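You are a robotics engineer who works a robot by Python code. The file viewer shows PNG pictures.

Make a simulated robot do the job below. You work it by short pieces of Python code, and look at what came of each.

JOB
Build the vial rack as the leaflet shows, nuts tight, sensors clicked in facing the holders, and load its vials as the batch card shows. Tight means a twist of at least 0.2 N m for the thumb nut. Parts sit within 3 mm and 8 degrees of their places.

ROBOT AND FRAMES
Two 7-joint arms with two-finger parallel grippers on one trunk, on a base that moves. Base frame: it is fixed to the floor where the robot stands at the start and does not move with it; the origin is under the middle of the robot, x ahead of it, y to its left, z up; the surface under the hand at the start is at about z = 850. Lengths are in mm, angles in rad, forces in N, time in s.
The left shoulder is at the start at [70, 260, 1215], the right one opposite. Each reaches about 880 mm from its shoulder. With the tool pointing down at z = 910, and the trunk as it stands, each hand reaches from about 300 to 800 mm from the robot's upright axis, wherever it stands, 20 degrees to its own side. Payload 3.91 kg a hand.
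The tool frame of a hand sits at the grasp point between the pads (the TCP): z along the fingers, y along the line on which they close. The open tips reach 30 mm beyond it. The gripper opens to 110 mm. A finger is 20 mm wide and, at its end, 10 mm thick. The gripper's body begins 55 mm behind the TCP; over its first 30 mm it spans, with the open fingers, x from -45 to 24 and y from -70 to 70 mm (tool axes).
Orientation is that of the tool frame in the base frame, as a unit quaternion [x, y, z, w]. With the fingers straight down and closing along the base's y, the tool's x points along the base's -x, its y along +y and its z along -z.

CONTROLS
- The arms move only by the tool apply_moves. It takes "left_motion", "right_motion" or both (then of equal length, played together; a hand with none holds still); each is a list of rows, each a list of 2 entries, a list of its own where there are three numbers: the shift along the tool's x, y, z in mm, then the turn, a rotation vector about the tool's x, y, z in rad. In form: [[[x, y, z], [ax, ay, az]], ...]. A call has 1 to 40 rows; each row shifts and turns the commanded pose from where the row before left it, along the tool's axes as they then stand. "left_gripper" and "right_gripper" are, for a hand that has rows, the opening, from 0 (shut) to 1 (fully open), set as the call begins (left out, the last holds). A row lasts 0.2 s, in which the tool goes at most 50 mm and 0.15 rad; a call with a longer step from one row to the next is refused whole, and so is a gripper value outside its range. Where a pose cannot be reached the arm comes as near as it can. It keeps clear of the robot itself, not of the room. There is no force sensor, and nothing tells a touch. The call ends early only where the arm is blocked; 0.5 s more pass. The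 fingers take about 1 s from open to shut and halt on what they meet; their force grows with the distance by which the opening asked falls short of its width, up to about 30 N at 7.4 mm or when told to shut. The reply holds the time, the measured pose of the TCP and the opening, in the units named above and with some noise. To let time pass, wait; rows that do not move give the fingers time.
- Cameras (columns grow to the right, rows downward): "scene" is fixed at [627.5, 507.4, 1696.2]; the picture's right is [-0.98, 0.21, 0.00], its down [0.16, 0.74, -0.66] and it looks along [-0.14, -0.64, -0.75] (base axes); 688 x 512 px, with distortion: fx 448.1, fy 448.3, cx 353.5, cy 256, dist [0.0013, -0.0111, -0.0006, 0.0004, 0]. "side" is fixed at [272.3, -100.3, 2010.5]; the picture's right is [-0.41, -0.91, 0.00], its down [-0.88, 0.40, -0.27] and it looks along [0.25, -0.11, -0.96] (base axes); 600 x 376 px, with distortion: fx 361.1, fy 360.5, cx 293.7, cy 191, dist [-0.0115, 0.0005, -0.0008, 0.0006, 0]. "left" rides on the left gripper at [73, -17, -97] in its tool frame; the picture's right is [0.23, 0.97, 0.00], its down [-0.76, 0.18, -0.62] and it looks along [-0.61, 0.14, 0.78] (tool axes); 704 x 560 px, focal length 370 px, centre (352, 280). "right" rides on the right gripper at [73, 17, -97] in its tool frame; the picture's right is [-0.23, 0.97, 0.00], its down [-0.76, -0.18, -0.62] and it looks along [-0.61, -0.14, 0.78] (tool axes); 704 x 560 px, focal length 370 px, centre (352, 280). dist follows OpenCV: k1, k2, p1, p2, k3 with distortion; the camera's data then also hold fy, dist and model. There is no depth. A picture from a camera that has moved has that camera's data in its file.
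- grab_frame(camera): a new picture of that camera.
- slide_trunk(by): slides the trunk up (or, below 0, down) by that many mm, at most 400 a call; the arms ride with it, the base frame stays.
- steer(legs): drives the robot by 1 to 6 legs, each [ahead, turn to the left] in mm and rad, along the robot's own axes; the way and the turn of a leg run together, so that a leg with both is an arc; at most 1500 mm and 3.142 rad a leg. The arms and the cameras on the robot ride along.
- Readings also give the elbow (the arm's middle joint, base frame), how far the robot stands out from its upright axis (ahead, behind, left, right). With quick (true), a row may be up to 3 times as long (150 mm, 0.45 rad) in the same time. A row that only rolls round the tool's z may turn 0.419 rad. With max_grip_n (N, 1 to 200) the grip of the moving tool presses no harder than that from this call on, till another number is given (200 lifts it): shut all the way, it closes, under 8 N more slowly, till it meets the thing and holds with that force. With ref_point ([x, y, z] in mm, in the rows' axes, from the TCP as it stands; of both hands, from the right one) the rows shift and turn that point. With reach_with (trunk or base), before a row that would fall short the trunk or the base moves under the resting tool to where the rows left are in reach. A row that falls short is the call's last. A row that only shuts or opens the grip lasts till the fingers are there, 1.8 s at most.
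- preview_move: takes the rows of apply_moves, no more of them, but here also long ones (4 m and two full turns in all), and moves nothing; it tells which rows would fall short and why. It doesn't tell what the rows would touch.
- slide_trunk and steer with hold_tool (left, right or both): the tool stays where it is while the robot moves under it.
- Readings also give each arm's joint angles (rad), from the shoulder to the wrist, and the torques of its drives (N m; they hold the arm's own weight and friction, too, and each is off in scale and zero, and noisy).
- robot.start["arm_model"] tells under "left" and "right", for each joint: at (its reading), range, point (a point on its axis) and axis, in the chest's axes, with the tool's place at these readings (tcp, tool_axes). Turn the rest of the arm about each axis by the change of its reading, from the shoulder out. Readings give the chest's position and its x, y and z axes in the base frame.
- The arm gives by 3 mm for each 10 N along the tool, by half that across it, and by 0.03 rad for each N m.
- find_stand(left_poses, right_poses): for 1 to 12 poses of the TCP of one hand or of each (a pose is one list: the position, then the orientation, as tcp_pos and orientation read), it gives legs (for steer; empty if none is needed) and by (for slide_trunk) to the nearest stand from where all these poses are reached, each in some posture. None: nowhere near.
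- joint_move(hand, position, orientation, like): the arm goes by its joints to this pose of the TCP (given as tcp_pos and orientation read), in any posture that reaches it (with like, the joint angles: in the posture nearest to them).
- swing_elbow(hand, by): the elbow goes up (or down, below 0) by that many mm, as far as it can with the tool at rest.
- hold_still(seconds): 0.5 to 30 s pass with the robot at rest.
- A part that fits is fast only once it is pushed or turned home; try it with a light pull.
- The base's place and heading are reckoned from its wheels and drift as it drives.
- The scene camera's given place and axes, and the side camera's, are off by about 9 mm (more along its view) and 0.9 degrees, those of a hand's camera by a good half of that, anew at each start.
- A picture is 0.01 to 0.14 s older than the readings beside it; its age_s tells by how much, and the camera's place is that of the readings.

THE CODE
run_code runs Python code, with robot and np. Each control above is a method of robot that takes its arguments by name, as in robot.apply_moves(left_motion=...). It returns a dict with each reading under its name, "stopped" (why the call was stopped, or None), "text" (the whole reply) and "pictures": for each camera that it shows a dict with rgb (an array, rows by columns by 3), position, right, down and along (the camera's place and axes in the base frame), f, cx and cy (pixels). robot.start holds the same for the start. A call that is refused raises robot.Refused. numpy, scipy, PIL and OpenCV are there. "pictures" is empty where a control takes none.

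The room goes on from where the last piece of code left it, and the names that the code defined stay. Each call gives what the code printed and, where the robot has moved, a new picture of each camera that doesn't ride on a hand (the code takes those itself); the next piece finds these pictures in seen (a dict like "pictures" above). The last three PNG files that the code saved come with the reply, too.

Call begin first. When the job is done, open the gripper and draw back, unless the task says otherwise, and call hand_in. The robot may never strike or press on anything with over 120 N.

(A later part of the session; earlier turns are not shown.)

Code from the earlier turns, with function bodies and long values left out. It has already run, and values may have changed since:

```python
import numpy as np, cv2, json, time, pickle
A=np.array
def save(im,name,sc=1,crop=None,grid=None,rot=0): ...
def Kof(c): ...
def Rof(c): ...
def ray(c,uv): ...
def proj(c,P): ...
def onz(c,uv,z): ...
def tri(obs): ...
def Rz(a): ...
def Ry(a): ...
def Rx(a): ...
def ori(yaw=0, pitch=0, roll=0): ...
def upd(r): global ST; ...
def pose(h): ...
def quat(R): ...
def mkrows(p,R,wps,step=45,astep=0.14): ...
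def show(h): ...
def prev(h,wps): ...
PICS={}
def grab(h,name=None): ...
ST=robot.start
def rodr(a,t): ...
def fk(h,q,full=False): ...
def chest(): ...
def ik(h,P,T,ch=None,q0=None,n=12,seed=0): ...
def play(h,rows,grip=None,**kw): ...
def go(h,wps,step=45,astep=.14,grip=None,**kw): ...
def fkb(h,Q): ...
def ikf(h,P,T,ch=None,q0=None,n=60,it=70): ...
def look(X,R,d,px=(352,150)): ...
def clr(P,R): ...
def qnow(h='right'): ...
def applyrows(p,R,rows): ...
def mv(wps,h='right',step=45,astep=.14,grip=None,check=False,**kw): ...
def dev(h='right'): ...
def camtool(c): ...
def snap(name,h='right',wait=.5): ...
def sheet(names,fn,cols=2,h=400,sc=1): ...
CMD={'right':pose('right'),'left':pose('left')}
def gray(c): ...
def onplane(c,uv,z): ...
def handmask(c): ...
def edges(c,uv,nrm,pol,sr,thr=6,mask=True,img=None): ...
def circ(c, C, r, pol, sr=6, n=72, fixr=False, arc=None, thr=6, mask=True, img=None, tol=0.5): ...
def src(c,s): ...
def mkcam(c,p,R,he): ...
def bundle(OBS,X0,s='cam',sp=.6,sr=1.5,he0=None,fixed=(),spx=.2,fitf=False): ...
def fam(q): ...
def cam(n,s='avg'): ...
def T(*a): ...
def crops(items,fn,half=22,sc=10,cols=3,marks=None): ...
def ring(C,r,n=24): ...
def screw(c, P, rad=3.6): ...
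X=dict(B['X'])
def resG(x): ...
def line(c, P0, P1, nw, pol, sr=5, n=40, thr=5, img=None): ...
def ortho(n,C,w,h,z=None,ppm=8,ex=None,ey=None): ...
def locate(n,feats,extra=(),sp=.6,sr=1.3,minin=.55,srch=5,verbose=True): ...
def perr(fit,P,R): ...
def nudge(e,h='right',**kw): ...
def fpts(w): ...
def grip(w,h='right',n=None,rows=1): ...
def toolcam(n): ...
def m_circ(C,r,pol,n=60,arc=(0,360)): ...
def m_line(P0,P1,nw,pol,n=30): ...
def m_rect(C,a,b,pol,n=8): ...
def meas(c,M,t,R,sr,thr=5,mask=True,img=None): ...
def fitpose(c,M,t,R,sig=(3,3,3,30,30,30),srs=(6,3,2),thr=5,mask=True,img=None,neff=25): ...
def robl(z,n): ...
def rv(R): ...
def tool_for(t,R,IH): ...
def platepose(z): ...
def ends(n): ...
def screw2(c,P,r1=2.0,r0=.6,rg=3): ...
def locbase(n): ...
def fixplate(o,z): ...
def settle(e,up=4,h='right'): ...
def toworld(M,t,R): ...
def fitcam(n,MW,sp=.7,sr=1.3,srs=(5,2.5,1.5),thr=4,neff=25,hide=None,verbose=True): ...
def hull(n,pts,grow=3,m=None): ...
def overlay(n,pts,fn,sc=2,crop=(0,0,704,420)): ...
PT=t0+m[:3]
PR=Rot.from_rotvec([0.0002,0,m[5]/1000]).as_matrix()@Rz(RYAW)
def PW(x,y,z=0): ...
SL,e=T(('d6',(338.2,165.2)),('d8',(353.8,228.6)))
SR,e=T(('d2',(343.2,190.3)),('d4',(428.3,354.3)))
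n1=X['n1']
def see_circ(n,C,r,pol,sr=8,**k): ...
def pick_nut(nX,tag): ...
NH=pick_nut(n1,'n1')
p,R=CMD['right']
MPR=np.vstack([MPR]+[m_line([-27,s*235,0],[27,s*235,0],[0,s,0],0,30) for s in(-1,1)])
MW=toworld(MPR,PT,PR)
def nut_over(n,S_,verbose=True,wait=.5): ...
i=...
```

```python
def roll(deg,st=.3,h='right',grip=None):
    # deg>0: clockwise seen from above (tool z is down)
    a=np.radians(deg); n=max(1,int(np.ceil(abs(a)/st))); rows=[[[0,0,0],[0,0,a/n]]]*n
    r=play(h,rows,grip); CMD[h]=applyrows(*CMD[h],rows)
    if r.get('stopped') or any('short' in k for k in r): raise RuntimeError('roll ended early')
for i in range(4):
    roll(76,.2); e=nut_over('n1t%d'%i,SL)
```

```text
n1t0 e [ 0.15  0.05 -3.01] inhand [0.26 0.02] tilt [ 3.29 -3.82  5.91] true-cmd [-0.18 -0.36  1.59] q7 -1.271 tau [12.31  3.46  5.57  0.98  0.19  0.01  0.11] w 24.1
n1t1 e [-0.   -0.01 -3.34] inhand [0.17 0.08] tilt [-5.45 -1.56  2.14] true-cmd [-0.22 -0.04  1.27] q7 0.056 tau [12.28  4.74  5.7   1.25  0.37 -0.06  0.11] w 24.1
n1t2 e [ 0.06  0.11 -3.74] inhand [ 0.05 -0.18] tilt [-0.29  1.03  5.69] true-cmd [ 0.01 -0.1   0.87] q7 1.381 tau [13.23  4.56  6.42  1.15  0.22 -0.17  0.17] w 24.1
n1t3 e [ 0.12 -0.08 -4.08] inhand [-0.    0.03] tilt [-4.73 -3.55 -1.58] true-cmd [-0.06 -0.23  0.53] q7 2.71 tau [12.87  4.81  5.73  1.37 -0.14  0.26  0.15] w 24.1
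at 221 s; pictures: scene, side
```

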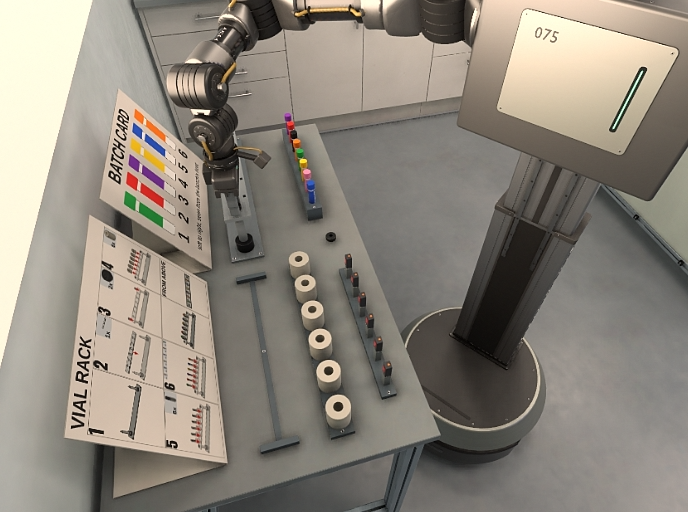

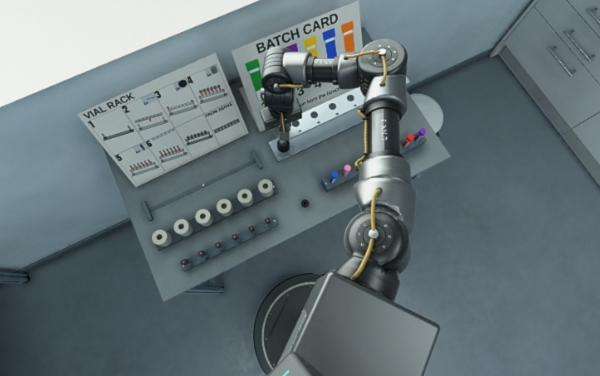

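```python
def regrip(tag,S_,e,back=304):
    grip(40); roll(-back,.41)
    # put the tool where the nut top is at NH
    e2=nut_over(tag+'o',S_,verbose=False); d=A([-e2[0],-e2[1],e[2]-e2[2]]); nudge(d)
    w=grip(0); e3=nut_over(tag+'g',S_); return e3
def stroke(tag,S_,steps,push=1.4,lim=.3):
    nudge([0,0,-push])
    for i,a in enumerate(steps):
        roll(a,.2); e=nut_over('%s_%d'%(tag,i),S_)
        if PICS['%s_%d'%(tag,i)]['tau'][6]>lim: print('torque up'); break
    return e
e=regrip('n1r1',SL,e); e=stroke('n1s1',SL,[76]*4)
e=regrip('n1r2',SL,e); e=stroke('n1s2',SL,[38]*8)
```

```text
n1r1g e [ 0.33 -0.09 -4.04] inhand [0.55 0.14] tilt [ 2.29 -1.59 -5.19] true-cmd [-0.12 -0.03 -0.07] q7 -2.571 tau [13.51  2.79  6.23  0.94 -0.25 -0.04  0.11] w 24.3
n1s1_0 e [-0.31 -0.53 -4.82] inhand [ 0.35 -0.08] tilt [-2.02 -0.52 -1.5 ] true-cmd [-0.8  -0.28  0.56] q7 -1.262 tau [13.99  3.99  6.59  0.38  0.4  -0.55  0.13] w 24.3
n1s1_1 e [-0.38  0.28 -4.88] inhand [ 0.32 -0.01] tilt [-0.71  2.43  2.23] true-cmd [-0.74  0.58  0.5 ] q7 0.051 tau [13.5   6.08  6.14  0.24 -0.07 -0.71  0.13] w 24.3
n1s1_2 e [ 0.21  0.58 -5.24] inhand [ 0.35 -0.25] tilt [ 2.13 -0.42 -5.27] true-cmd [-0.16  0.77  0.13] q7 1.388 tau [12.72  5.82  5.85  0.86 -0.21 -0.24  0.15] w 24.3
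n1s1_3 e [ 0.61  0.04 -5.44] inhand [0.28 0.03] tilt [ 1.6  -2.55 -4.81] true-cmd [ 0.18  0.16 -0.07] q7 2.697 tau [12.52  7.92  5.62  1.19 -0.71  0.03  0.19] w 24.3
n1r2g e [ 0.34 -0.05 -5.19] inhand [0.37 0.07] tilt [-0.06  0.07 -4.73] true-cmd [-0.26  0.01 -0.24] q7 -2.581 tau [13.98  3.02  6.51  0.97 -0.04 -0.16  0.08] w 24.3
n1s2_0 e [ 0.19 -0.04 -5.24] inhand [ 0.73 -0.69] tilt [-1.19  1.81 -3.55] true-cmd [-0.4   0.07  1.12] q7 -1.909 tau [13.34  1.59  5.91  0.86  0.13 -0.2   0.17] w 24.3
n1s2_1 e [-0.26 -0.25 -5.79] inhand [ 0.19 -0.11] tilt [ 0.03 -0.82 -7.22] true-cmd [-0.97 -0.14  0.57] q7 -1.248 tau [13.    2.64  6.02  0.89  0.15 -0.29  0.12] w 24.5
n1s2_2 e [-0.39  0.05 -6.  ] inhand [ 0.16 -0.07] tilt [-0.42  0.7  -3.96] true-cmd [-1.04  0.21  0.36] q7 -0.597 tau [14.51  3.98  6.43  0.05  0.32 -0.54  0.07] w 24.5
n1s2_3 e [-0.36  0.22 -6.05] inhand [0.17 0.02] tilt [-5.46  3.01 -2.66] true-cmd [-0.91  0.59  0.3 ] q7 0.061 tau [13.42  6.29  6.19  0.29  0.09 -0.61  0.06] w 24.5
n1s2_4 e [-0.19  0.52 -6.25] inhand [ 0.5  -0.07] tilt [ 0.55  6.19 -5.19] true-cmd [-0.59  0.71  0.11] q7 0.717 tau [13.51  6.66  6.02  0.35 -0.14 -0.79  0.06] w 24.5
n1s2_5 e [ 0.17  0.59 -6.37] inhand [ 0.12 -0.28] tilt [ 1.03  2.38 -6.79] true-cmd [-0.31  0.74 -0.01] q7 1.381 tau [13.44  7.2   6.08  0.63 -0.51 -0.4   0.04] w 24.5
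n1s2_6 e [ 0.36  0.35 -6.35] inhand [ 0.03 -0.08] tilt [ 6.33  0.66 -8.4 ] true-cmd [-0.16  0.28  0.01] q7 2.047 tau [13.16  6.85  6.06  0.5  -0.56 -0.34  0.11] w 24.5
n1s2_7 e [ 0.47  0.09 -6.73] inhand [0.04 0.01] tilt [ 3.24 -0.66 -4.  ] true-cmd [-0.1   0.08 -0.37] q7 2.702 tau [14.05  7.    6.66  0.81  0.07 -0.21  0.07] w 24.4
at 258 s; pictures: scene, side
```

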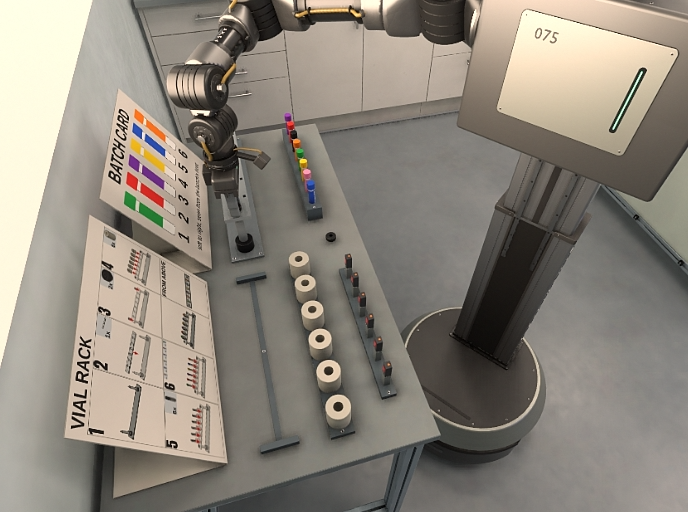

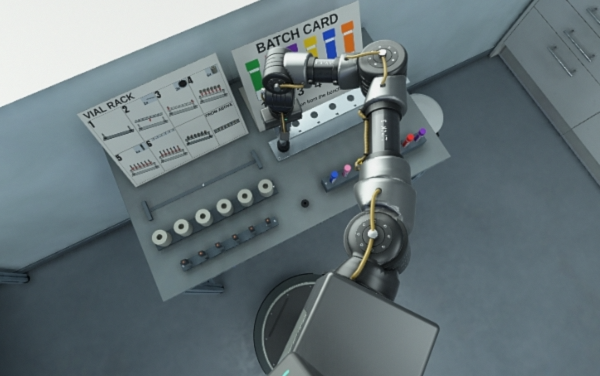

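```python
e=regrip('n1r3',SL,e); e=stroke('n1s3',SL,[19]*16,push=1.0,lim=.25)
```

```text
n1r3g e [ 0.13  0.29 -6.69] inhand [-0.21  0.01] tilt [-1.73 -0.74 -5.61] true-cmd [-0.    0.48 -0.21] q7 -2.567 tau [14.26  2.24  6.84  0.88  0.2  -0.09  0.12] w 24.8
n1s3_0 e [ 0.2   0.37 -6.64] inhand [-0.24 -0.09] tilt [-1.75 -1.87 -1.18] true-cmd [0.   0.57 0.85] q7 -2.244 tau [13.5   2.33  6.3   0.92  0.38 -0.19  0.14] w 24.8
n1s3_1 e [ 0.17  0.39 -6.64] inhand [-0.27 -0.13] tilt [-1.23 -0.95 -2.5 ] true-cmd [-0.01  0.58  0.84] q7 -1.909 tau [13.31  2.32  6.21  1.16  0.3  -0.15  0.13] w 24.8
n1s3_2 e [ 0.19  0.3  -6.8 ] inhand [-0.37 -0.15] tilt [-1.54 -0.19 -0.39] true-cmd [0.01 0.52 0.68] q7 -1.587 tau [13.32  2.61  6.15  1.05  0.3  -0.18  0.14] w 24.8
n1s3_3 e [ 0.07  0.03 -7.18] inhand [-0.39 -0.13] tilt [-2.91  0.24 -5.28] true-cmd [-0.11  0.31  0.3 ] q7 -1.253 tau [13.46  3.2   6.26  0.9   0.24 -0.2   0.14] w 24.8
n1s3_4 e [-0.01  0.02 -7.28] inhand [-0.38 -0.11] tilt [-2.11  0.99  0.9 ] true-cmd [-0.16  0.29  0.2 ] q7 -0.93 tau [13.44  3.38  6.29  0.96  0.33 -0.15  0.15] w 24.8
n1s3_5 e [ 0.03 -0.06 -7.26] inhand [-0.44 -0.11] tilt [-1.04  0.7  -5.26] true-cmd [-0.13  0.21  0.22] q7 -0.593 tau [12.87  4.2   5.83  0.72 -0.12 -0.18  0.06] w 24.8
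n1s3_6 e [ 0.15 -0.02 -7.28] inhand [-0.43 -0.09] tilt [-3.04 -0.01 -2.76] true-cmd [-0.02  0.33  0.2 ] q7 -0.267 tau [13.19  4.01  6.1   1.28  0.32 -0.06  0.14] w 24.8
n1s3_7 e [-0.01  0.06 -7.4 ] inhand [-0.43 -0.03] tilt [-2.04  1.33 -4.67] true-cmd [-0.12  0.39  0.09] q7 0.063 tau [14.21  4.56  6.88  1.02  0.13 -0.33  0.08] w 24.8
n1s3_8 e [ 0.03  0.09 -7.53] inhand [-0.34 -0.  ] tilt [-1.74  1.99 -5.47] true-cmd [-0.04  0.43 -0.05] q7 0.389 tau [12.74  6.09  5.59  0.68 -0.38 -0.4   0.18] w 24.8
n1s3_9 e [-0.03  0.06 -7.57] inhand [-0.1  -0.13] tilt [ 0.49  1.97 -5.03] true-cmd [-0.07  0.32 -0.08] q7 0.719 tau [12.85  6.01  5.68  0.68 -0.35 -0.43  0.15] w 24.8
n1s3_10 e [ 0.03  0.19 -7.68] inhand [-0.14 -0.17] tilt [ 3.29  1.97 -6.57] true-cmd [ 0.01  0.36 -0.19] q7 1.049 tau [13.69  6.52  5.96  0.17 -0.94 -0.36  0.1 ] w 24.8
n1s3_11 e [ 0.06  0.24 -7.82] inhand [-0.44 -0.26] tilt [ 5.06  1.14 -4.45] true-cmd [ 0.03  0.33 -0.33] q7 1.374 tau [12.79  7.91  6.2   0.57 -0.46 -0.3   0.04] w 24.8
n1s3_12 e [ 0.01 -0.03 -7.55] inhand [-0.52 -0.17] tilt [ 3.93 -0.23 -4.64] true-cmd [-0.05  0.08 -0.07] q7 1.702 tau [12.97  7.95  5.93  0.35 -0.56 -0.32  0.06] w 24.8
n1s3_13 e [ 0.03  0.05 -7.62] inhand [-0.55 -0.13] tilt [ 2.48 -4.89 -4.67] true-cmd [-0.19  0.19 -0.14] q7 2.035 tau [13.16  8.58  6.09  0.82 -0.59 -0.48  0.15] w 24.8
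n1s3_14 e [-0.11  0.17 -7.69] inhand [-0.57 -0.09] tilt [ 1.33 -2.86 -6.36] true-cmd [-0.25  0.32 -0.21] q7 2.367 tau [13.78  7.95  6.15  0.39 -0.74 -0.5   0.06] w 24.6
n1s3_15 e [-0.09  0.26 -7.68] inhand [-0.58 -0.06] tilt [ 0.97 -3.49 -2.74] true-cmd [-0.26  0.4  -0.2 ] q7 2.691 tau [13.52  8.69  6.05  0.6  -0.68 -0.63  0.19] w 24.6
at 285 s; pictures: scene, side
```

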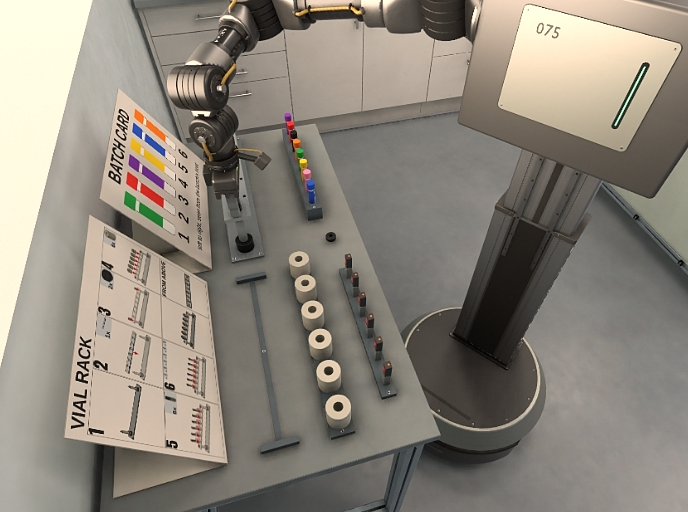

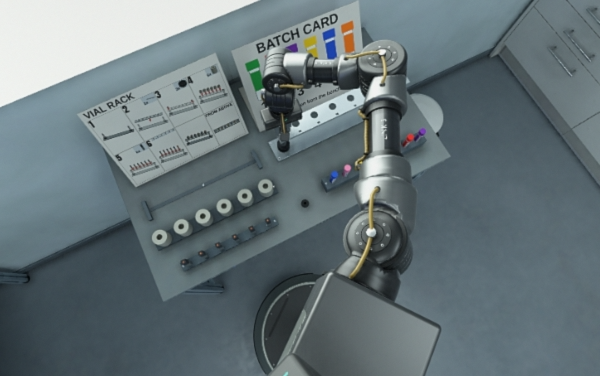

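```python
e=regrip('n1r4',SL,e); e=stroke('n1s4',SL,[19]*16,push=.8,lim=.25)
last=[k for k in PICS if k.startswith('n1s4_')]
crops([(n,(352,240)) for n in ['n1s3_0','n1s3_8','n1s3_15','n1r4o','n1s4_0',last[-1]]],'r1.png',half=55,sc=4,cols=3)
```

```text
n1r4g e [ 0.24  0.06 -8.03] inhand [-0.13  0.01] tilt [ 1.36 -2.61 -7.94] true-cmd [-0.19  0.1  -0.26] q7 -2.576 tau [14.29  2.75  6.37  0.85 -0.11 -0.31  0.14] w 24.5
n1s4_0 e [ 0.28  0.16 -7.88] inhand [-0.61 -0.47] tilt [ 0.25 -2.53 -1.73] true-cmd [-0.17  0.23  0.69] q7 -2.253 tau [13.7   3.03  6.41  0.92  0.41 -0.21  0.16] w 24.5
n1s4_1 e [ 0.19  0.1  -8.09] inhand [-0.59  0.4 ] tilt [-0.97 -1.19 -3.31] true-cmd [-0.24  0.22  0.48] q7 -1.909 tau [13.44  2.14  6.08  0.69  0.22 -0.2   0.15] w 24.5
n1s4_2 e [ 0.13  0.1  -8.12] inhand [-0.27 -0.19] tilt [-0.73 -1.37 -3.49] true-cmd [-0.33  0.23  0.45] q7 -1.581 tau [13.83  2.68  6.47  0.86  0.37 -0.27  0.16] w 24.5
n1s4_3 e [-0.01  0.02 -8.28] inhand [-0.66 -0.38] tilt [-1.99 -1.15 -3.93] true-cmd [-0.46  0.21  0.3 ] q7 -1.251 tau [14.84  3.17  6.88  0.62  0.16 -0.37  0.05] w 24.5
n1s4_4 e [-0.16 -0.07 -8.59] inhand [-0.28 -0.11] tilt [-2.51 -1.23 -8.81] true-cmd [-0.62  0.17 -0.02] q7 -0.918 tau [14.67  3.82  6.88  0.71  0.14 -0.38  0.08] w 24.5
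n1s4_5 e [-0.2   0.01 -8.63] inhand [-0.35 -0.14] tilt [-2.16  0.7  -3.43] true-cmd [-0.59  0.25 -0.05] q7 -0.599 tau [14.42  4.12  6.76  0.62  0.16 -0.26  0.05] w 24.5
n1s4_6 e [-0.07 -0.   -8.5 ] inhand [-0.41 -0.12] tilt [-1.88  0.49 -5.86] true-cmd [-0.46  0.25  0.07] q7 -0.267 tau [14.41  4.97  6.95  1.01  0.24 -0.34  0.13] w 24.5
n1s4_7 e [-0.21  0.19 -8.61] inhand [-0.38 -0.06] tilt [-1.76  1.89 -5.14] true-cmd [-0.53  0.46 -0.04] q7 0.059 tau [12.88  6.14  5.68  0.45 -0.33 -0.35  0.08] w 24.5
n1s4_8 e [-0.19  0.25 -8.75] inhand [-0.28 -0.02] tilt [ 0.27  3.99 -2.19] true-cmd [-0.43  0.46 -0.17] q7 0.384 tau [13.34  7.23  5.82  0.63 -0.64 -0.5   0.16] w 24.5
n1s4_9 e [-0.12  0.33 -8.87] inhand [-0.03 -0.16] tilt [ 0.22  4.11 -8.23] true-cmd [-0.32  0.54 -0.29] q7 0.717 tau [13.54  6.8   5.88  0.43 -0.71 -0.5   0.15] w 24.5
n1s4_10 e [-0.02  0.32 -8.89] inhand [-0.1  -0.21] tilt [ 0.32  2.5  -4.58] true-cmd [-0.25  0.53 -0.32] q7 1.042 tau [13.18  7.42  5.68  0.79 -0.75 -0.74  0.24] w 24.4
n1s4_11 e [-0.06 -0.26 -8.94] inhand [-1.   -0.29] tilt [ 1.09 -0.53 -5.79] true-cmd [-0.38 -0.09 -0.37] q7 1.374 tau [13.85  6.84  7.03  0.78  0.21 -0.13  0.12] w 24.1
n1s4_12 e [-0.08 -0.22 -8.67] inhand [-0.82 -0.24] tilt [-2.94  1.14 -6.34] true-cmd [-0.33  0.07 -0.1 ] q7 1.703 tau [14.42  6.4   7.11  0.86  0.38 -0.39  0.2 ] w 24.1
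n1s4_13 e [-0.35 -0.16 -8.71] inhand [-1.03 -0.22] tilt [-2.29  0.94 -2.37] true-cmd [-0.6   0.08 -0.14] q7 2.026 tau [14.67  7.34  6.93  0.69  0.08 -0.29  0.18] w 24.0
n1s4_14 e [-0.31  0.06 -8.86] inhand [-0.99 -0.17] tilt [-2.19  2.07 -3.66] true-cmd [-0.52  0.28 -0.29] q7 2.358 tau [14.23  7.21  6.97  1.07  0.12 -0.31  0.36] w 24.0
torque up
at 312 s; pictures: scene, side, r1.png
```

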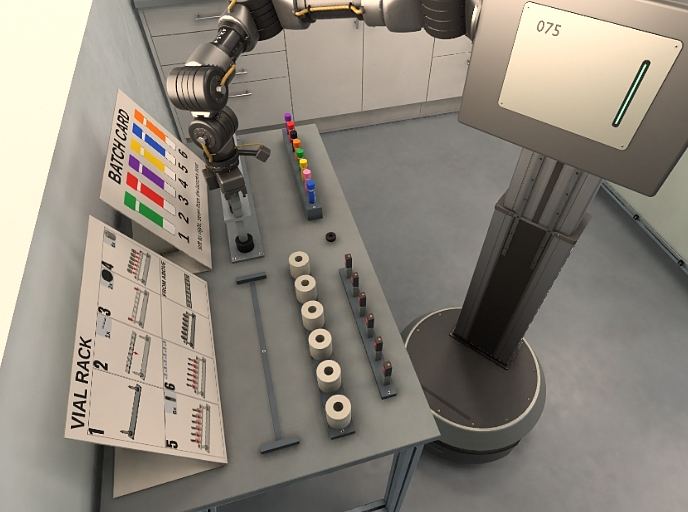

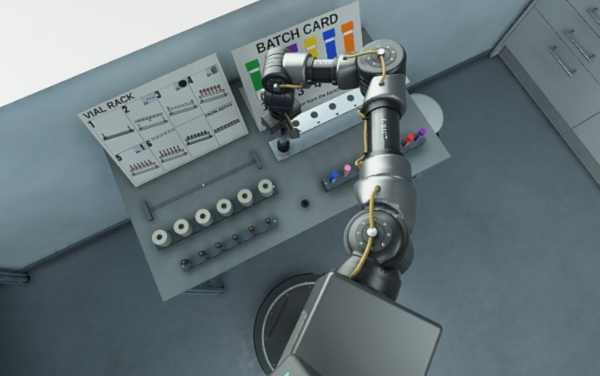

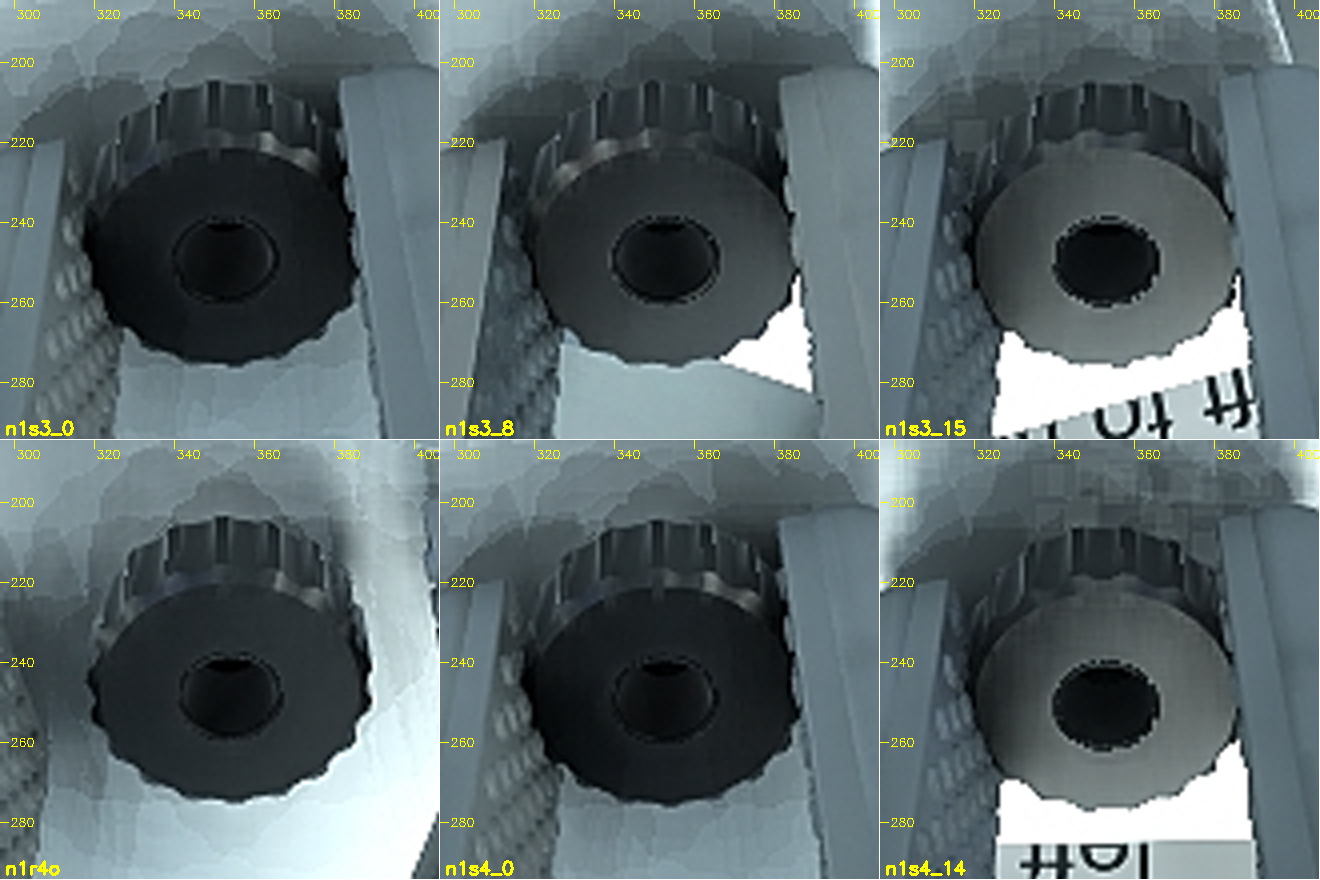

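```python
def tau7(k=3):
    v=[]
    for i in range(k): upd(robot.hold_still(seconds=.5)); v.append(ST['right_joint torques'][6])
    return A(v)
print(tau7())
for i in range(6):
    roll(4,.1); e=nut_over('n1f%d'%i,SL); t=tau7(); print(t)
    if t.mean()>.55: break
crops([(n,(352,240)) for n in ['n1s4_13','n1s4_14']+['n1f%d'%j for j in range(i+1)]],'r1.png',half=45,sc=4,cols=4)
```

```text
[0.21 0.23 0.18]
n1f0 e [-0.28  0.08 -8.88] inhand [-1.   -0.18] tilt [-1.95  1.36 -1.34] true-cmd [-0.51  0.28 -0.3 ] q7 2.424 tau [14.08  7.48  6.87  1.32  0.2  -0.35  0.36] w 24.0
[0.27 0.24 0.23]
n1f1 e [-0.38  0.18 -8.71] inhand [-0.94 -0.18] tilt [-0.72  1.86 -0.6 ] true-cmd [-0.6   0.33 -0.13] q7 2.492 tau [13.9   7.65  7.17  1.04  0.2  -0.23  0.35] w 24.0
[0.26 0.21 0.23]
n1f2 e [-0.28  0.15 -8.8 ] inhand [-0.94 -0.15] tilt [-0.78  2.17 -0.53] true-cmd [-0.48  0.3  -0.23] q7 2.56 tau [13.87  7.66  6.82  0.92  0.22 -0.2   0.36] w 24.0
[0.29 0.25 0.2 ]
n1f3 e [-0.3   0.15 -8.86] inhand [-1.01 -0.17] tilt [-1.52  2.85 -0.78] true-cmd [-0.49  0.33 -0.28] q7 2.628 tau [13.89  8.35  6.22  0.32 -0.6  -0.52  0.33] w 24.0
[0.24 0.26 0.23]
n1f4 e [-0.29  0.17 -8.95] inhand [-1.08 -0.15] tilt [-0.55 -1.3   1.55] true-cmd [-0.62  0.31 -0.37] q7 2.698 tau [13.62  9.52  6.7   0.89 -0.31 -0.59  0.38] w 24.1
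[0.3  0.2  0.26]
n1f5 e [-0.36  0.36 -8.84] inhand [-1.11 -0.11] tilt [1.88 0.01 2.47] true-cmd [-0.65  0.41 -0.27] q7 2.765 tau [13.55  8.78  6.85  1.25  0.41 -0.42  0.32] w 24.1
[0.21 0.21 0.22]
at 329 s; pictures: scene, side, r1.png
```

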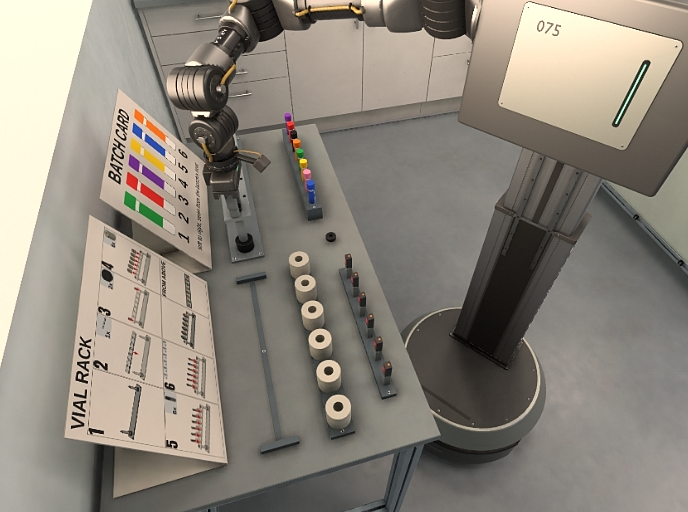

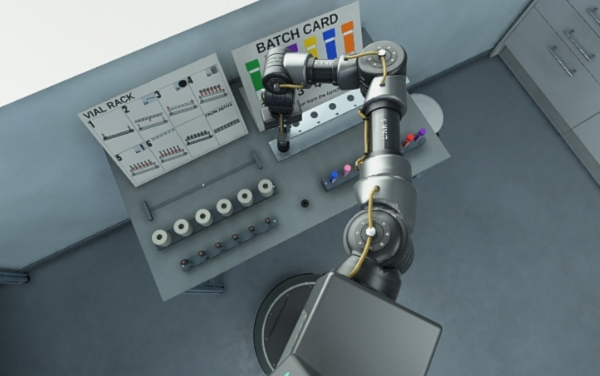

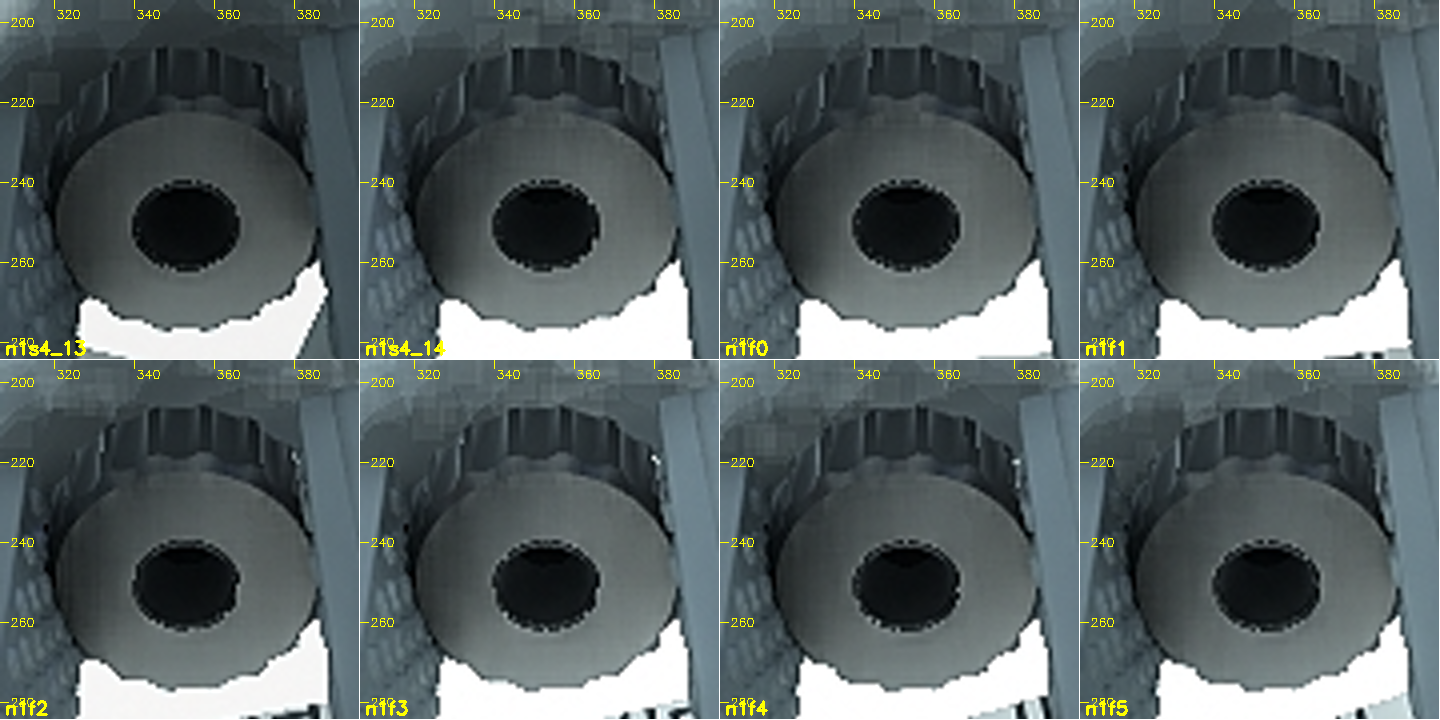

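```python
e=regrip('n1r5',SL,e+[0,0,0.3],back=300)
def finish(tag,S_,n=12,a=8,lim=.6):
    names=[]
    for i in range(n):
        roll(a,.15); t0_=ST['right_joint torques'][6]; nm='%s%d'%(tag,i); e=nut_over(nm,S_,verbose=False); names.append(nm)
        print(nm,'tau',t0_,PICS[nm]['tau'][6],'e',e,'lag',rv(PICS[nm]['fit'][1]@CMD['right'][1].T)[2].round(1),'w',PICS[nm]['w'],'q7',qnow()[6])
        if max(t0_,PICS[nm]['tau'][6])>lim or qnow()[6]>2.7: break
    return e,names
e,names=finish('n1g',SL)
crops([(n,(352,240)) for n in names[-12:]],'r1.png',half=45,sc=4,cols=4)
```

```text
n1r5g e [ 0.24  0.01 -8.59] inhand [0.16 0.04] tilt [ 2.13 -0.69 -2.78] true-cmd [-0.53  0.09 -0.83] q7 -2.436 tau [14.04  4.07  6.1   1.17  0.   -0.33  0.22] w 24.3
n1g0 tau 0.55 0.28 e [ 0.26  0.05 -8.56] lag 4.7 w 24.3 q7 -2.304
n1g1 tau 0.64 0.35 e [ 0.23 -0.09 -8.58] lag 5.7 w 24.2 q7 -2.168
at 337 s; pictures: scene, side, r1.png
```

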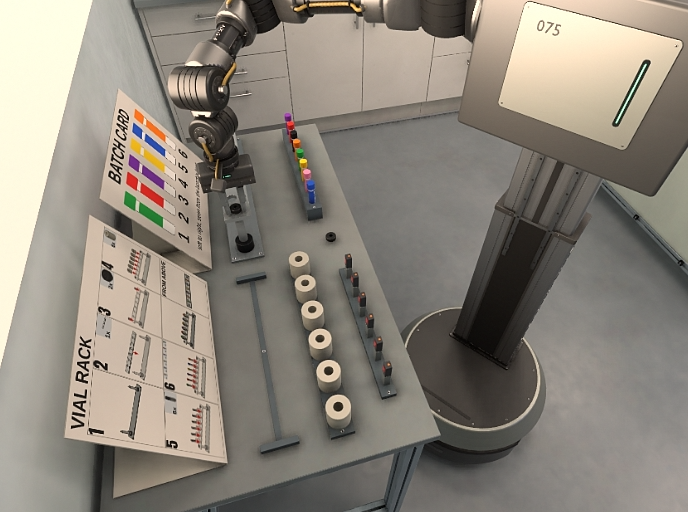

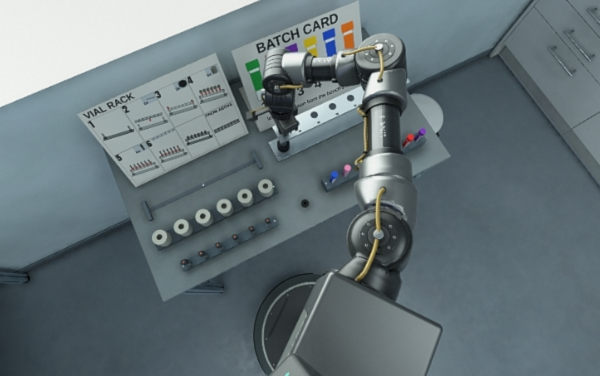

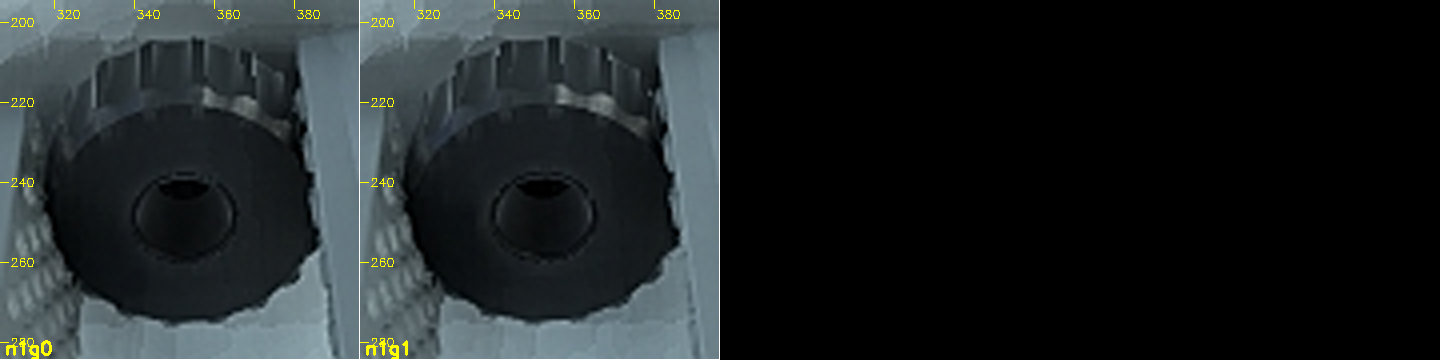

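```python
grip(40); snap('n1k0')
for i in range(4):
    roll(8,.15); t0_=ST['right_joint torques'][6]; snap('tmp'); print('free',t0_,PICS['tmp']['tau'][6], rv(fitcam('tmp',MW,verbose=False)[1]@CMD['right'][1].T)[2].round(1))
roll(-32,.2); grip(0); snap('n1k1')
e,names=finish('n1l',SL,n=6,lim=.85)
crops([(n,(352,240)) for n in ['n1k0','n1k1']+names[-12:]],'r1.png',half=45,sc=4,cols=4)
```

```text
free 0.14 0.07 -5.1
free 0.14 0.1 -2.6
free 0.15 0.1 -2.7
free 0.12 0.09 -1.1
n1l0 tau 0.47 0.27 e [ 0.12  0.11 -8.54] lag 7.5 w 24.4 q7 -2.025
n1l1 tau 0.38 0.29 e [-0.07  0.06 -8.82] lag 3.2 w 24.4 q7 -1.883
n1l2 tau 0.37 0.2 e [ 0.09  0.17 -8.69] lag 3.0 w 24.3 q7 -1.745
n1l3 tau 0.51 0.41 e [ 0.39  0.92 -8.82] lag 1.3 w 24.7 q7 -1.59
n1l4 tau 0.46 0.29 e [-0.22 -0.22 -8.68] lag 5.7 w 24.6 q7 -1.459
n1l5 tau 0.37 0.34 e [-0.56 -1.77 -9.88] lag 1.4 w 24.6 q7 -1.321
at 352 s; pictures: scene, side, r1.png
```

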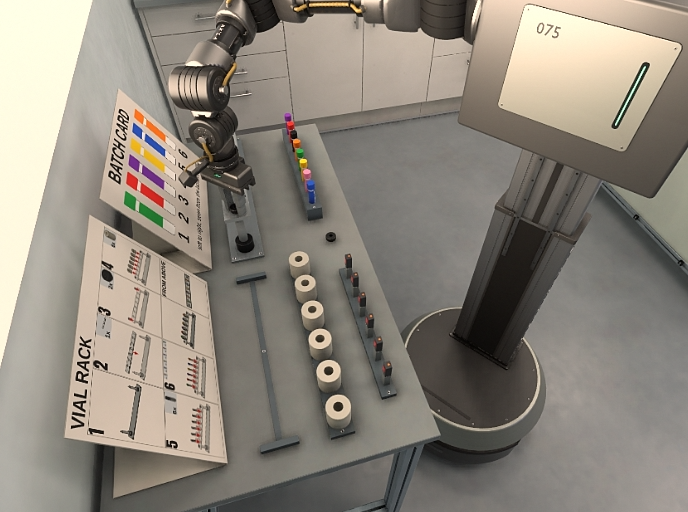

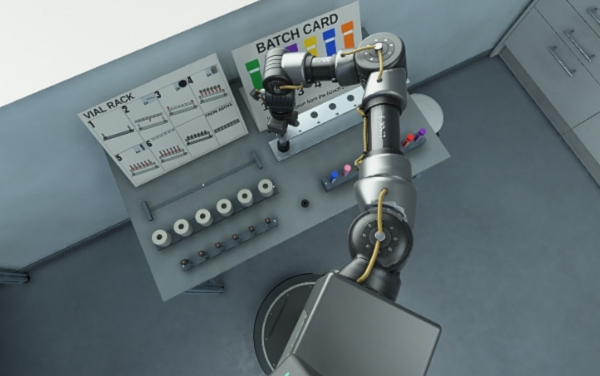

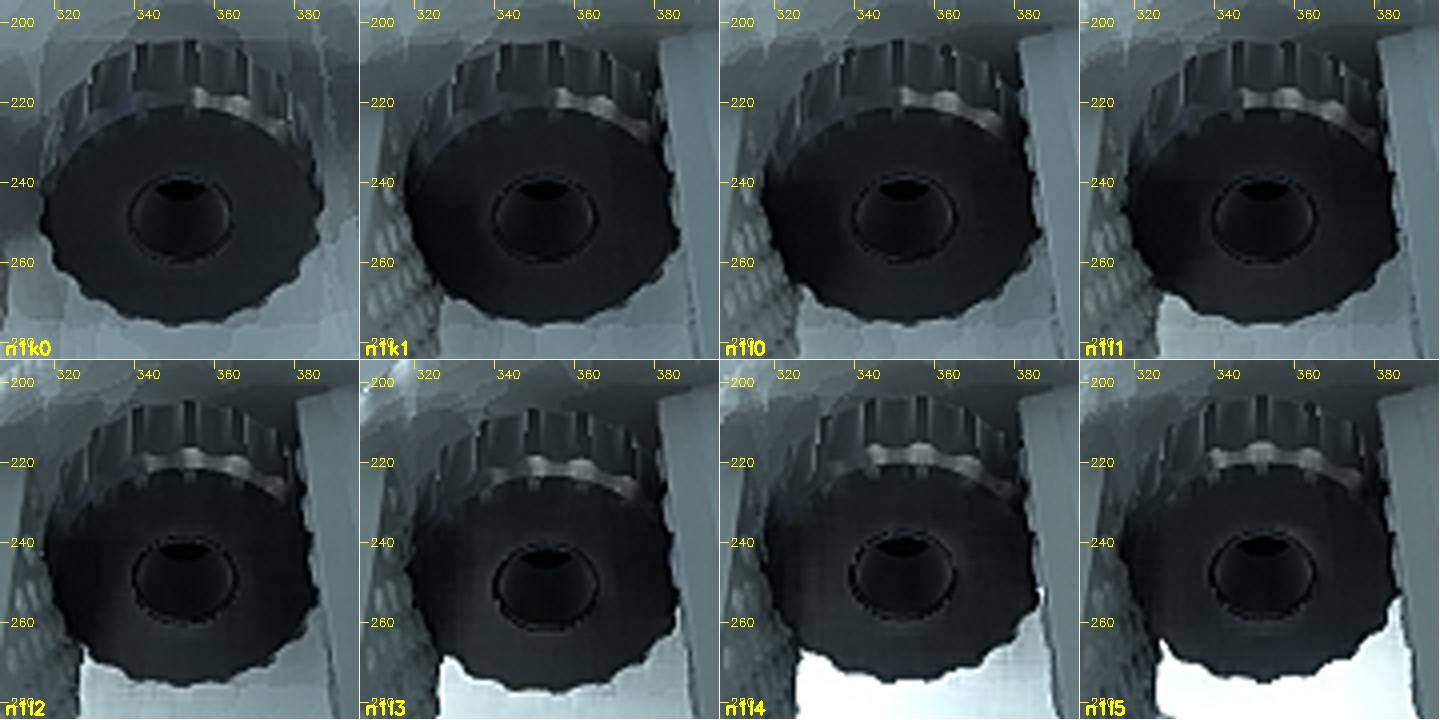

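```python
grip(46); p,R=CMD['right']; mv([(p+[0,0,40],R)],step=15)
n2=X['n2']; RN=ori(182.5)
mv([([640,-265,1055],RN),([n2[0],n2[1],1000],RN),([n2[0],n2[1],925],RN)],check=True); snap('n20'); show('right'); print(dev())
W,t,r,q=see_circ('n20',n2,4.7,1); print(W,t,r,q)
overlay('n20',np.vstack([ring(n2,4.5),ring(n2,13)]),'r1.png',sc=1)
```

```text
right t 357.1 [ 514.2 -262.7  923.4] yaw/pitch/roll [-177.82   -0.23   -0.11] w 45.8 q [ 0.95  1.21 -1.78  2.22 -1.   -0.63 -0.08]
[-0.43  0.26 -1.6   2.09 -3.95 -5.64]
[ 514.25 -263.33  866.46] [-0.24  0.48 56.65] 4.814722328874902 0.8055555555555556
at 357 s; pictures: scene, side, r1.png
```

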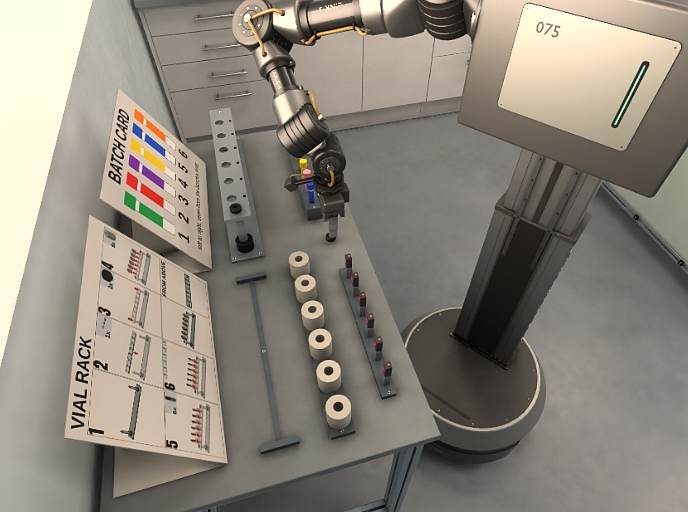

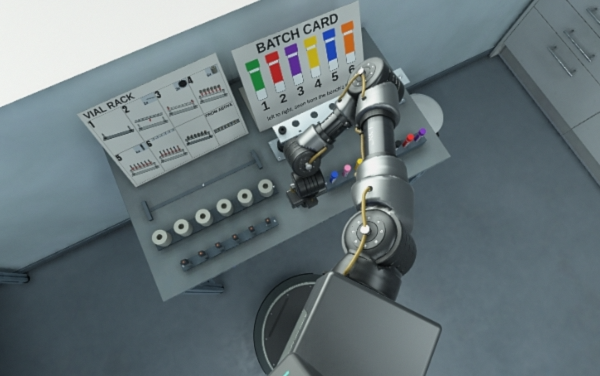

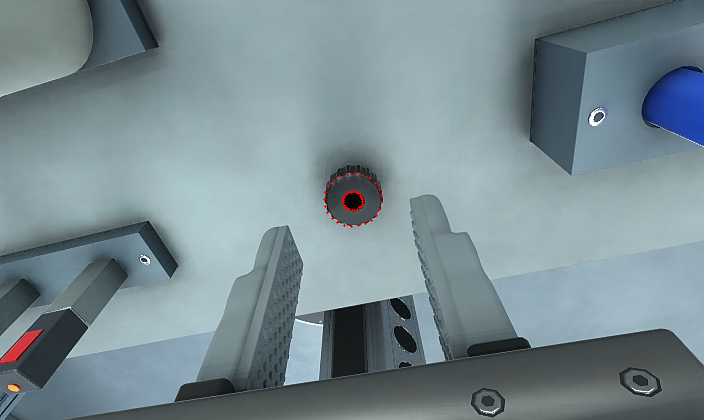

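```python
CMD['right']=(CMD['right'][0]+[0,0,-1.0],CMD['right'][1])
NH=pick_nut(n2,'n2')
p,R=CMD['right']
mv([([p[0],p[1],1045],R),([640,-400,1050],R),([SR[0]-10,SR[1]+10,1048],ori(200))],check=True); show('right')
yaw0=200+np.degrees(qnow()[6]+2.65); yaw0=round(yaw0); print(yaw0)
mv([([SR[0],SR[1],1040],ori(yaw0)),([SR[0],SR[1],1026],ori(yaw0))],step=8,check=True); show('right')
for i in range(3):
    e=nut_over('n2h%d'%i,SR)
    if np.hypot(*e[:2])<.55: break
    nudge([-e[0]*.8,-e[1]*.8,0])
overlay('n2h%d'%i,MW[:,:3],'r1.png')
```

```text
nut in tool [-0.61  0.64 17.52] 4.686986996091762 0.6527777777777778 [ 0.27  0.66  0.4   0.09 -4.   -3.64]
nut in tool [ 0.67 -0.05 17.23] 4.697836297167862 0.6666666666666666 [-1.26  1.33 -0.9   0.09 -4.   -3.64]
w 24.3
gripped [ 0.49 -0.12 17.1 ] 4.73508725005981 0.7777777777777778 [-1.06  1.33 -1.    0.09 -4.   -3.64]
lifted (array([ 0.76,  0.01, 17.1 ]), np.float64(4.891355578915708), np.float64(0.8194444444444444), np.float64(0.2450705853609814), array([352.5 , 248.39])) 24.3
Traceback (most recent call last):
  File "code56", line 5, in <module>
    mv([([p[0],p[1],1045],R),([640,-400,1050],R),([SR[0]-10,SR[1]+10,1048],ori(200))],check=True); show('right')
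    ~~^^^^^^^^^^^^^^^^^^^^^^^^^^^^^^^^^^^^^^^^^^^^^^^^^^^^^^^^^^^^^^^^^^^^^^^^^^^^^^^^^^^^^^^^^^^
RuntimeError: right hand would fall short: row 3 (row 3: joint 4 at its end (1 is at the shoulder); short by 18.0 mm and 0.0 rad; another posture of the arm reaches the last pose; with reach_with the robot looks for a place from which the rows are in reach)
at 363 s; pictures: scene, side
```

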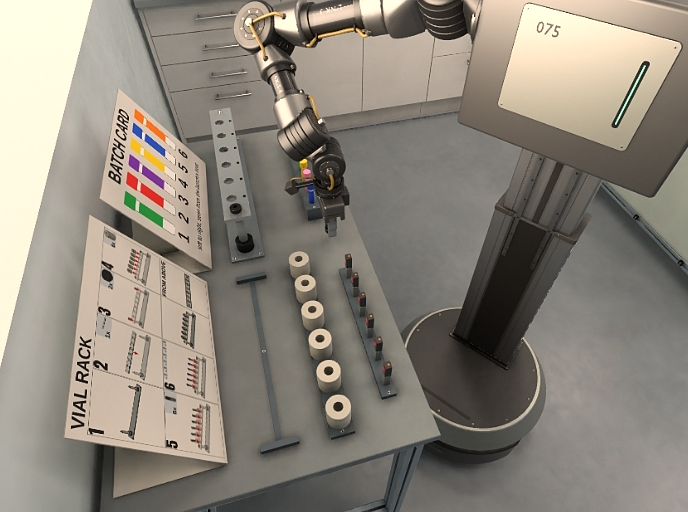

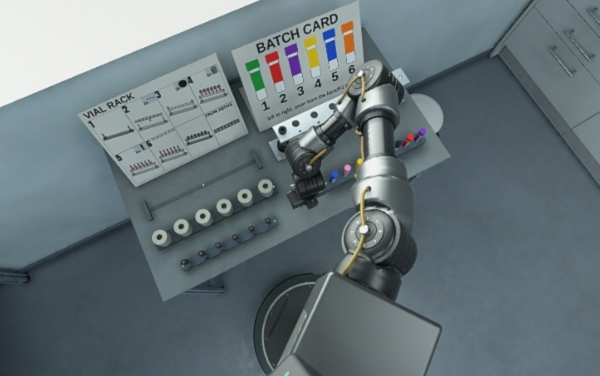

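```python
NH=A([0.5,0,17.5])
p,R=CMD['right']
mv([([p[0],p[1],985],R),([600,-270,1045],R),([660,-420,1050],R),([SR[0]-10,SR[1]+10,1048],ori(200))],check=True); show('right')
yaw0=200+np.degrees(qnow()[6]+2.65); yaw0=round(yaw0); print(yaw0)
mv([([SR[0],SR[1],1040],ori(yaw0)),([SR[0],SR[1],1026],ori(yaw0))],step=8,check=True); show('right')
for i in range(3):
    e=nut_over('n2h%d'%i,SR)
    if np.hypot(*e[:2])<.55: break
    nudge([-e[0]*.8,-e[1]*.8,0])
overlay('n2h%d'%i,MW[:,:3],'r1.png')
```

```text
right t 366.7 [ 733.8 -700.6 1048.2] yaw/pitch/roll [-160.19   -0.15   -0.21] w 24.3 q [ 1.03  1.56 -1.72  0.6  -1.13  0.56 -2.06]
234
right t 368.6 [ 745.  -710.6 1025.3] yaw/pitch/roll [-126.25   -0.05   -0.1 ] w 24.3 q [ 0.97  1.43 -1.94  0.41 -0.95  0.81 -2.56]
n2h0 e [-2.26  0.15  5.42] inhand [ 0.65 -0.22] tilt [ 1.25 -0.05 -5.98] true-cmd [-2.55 -0.29 -0.69] q7 -2.553 tau [ 6.3  15.44  0.94 -4.45  0.14 -0.22  0.11] w 24.3
n2h1 e [-0.64 -0.26  5.19] inhand [ 0.65 -0.22] tilt [ 0.26  1.84 -5.91] true-cmd [-2.68 -0.55 -0.91] q7 -2.543 tau [ 5.59 15.25  0.74 -4.69  0.14 -0.21  0.11] w 24.3
n2h2 e [0.1  0.53 5.64] inhand [ 0.69 -0.21] tilt [ 0.51  0.29 -5.94] true-cmd [-2.51  0.02 -0.46] q7 -2.545 tau [ 5.77 15.31  0.88 -4.64  0.13 -0.22  0.13] w 24.3
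at 372 s; pictures: scene, side, r1.png
```

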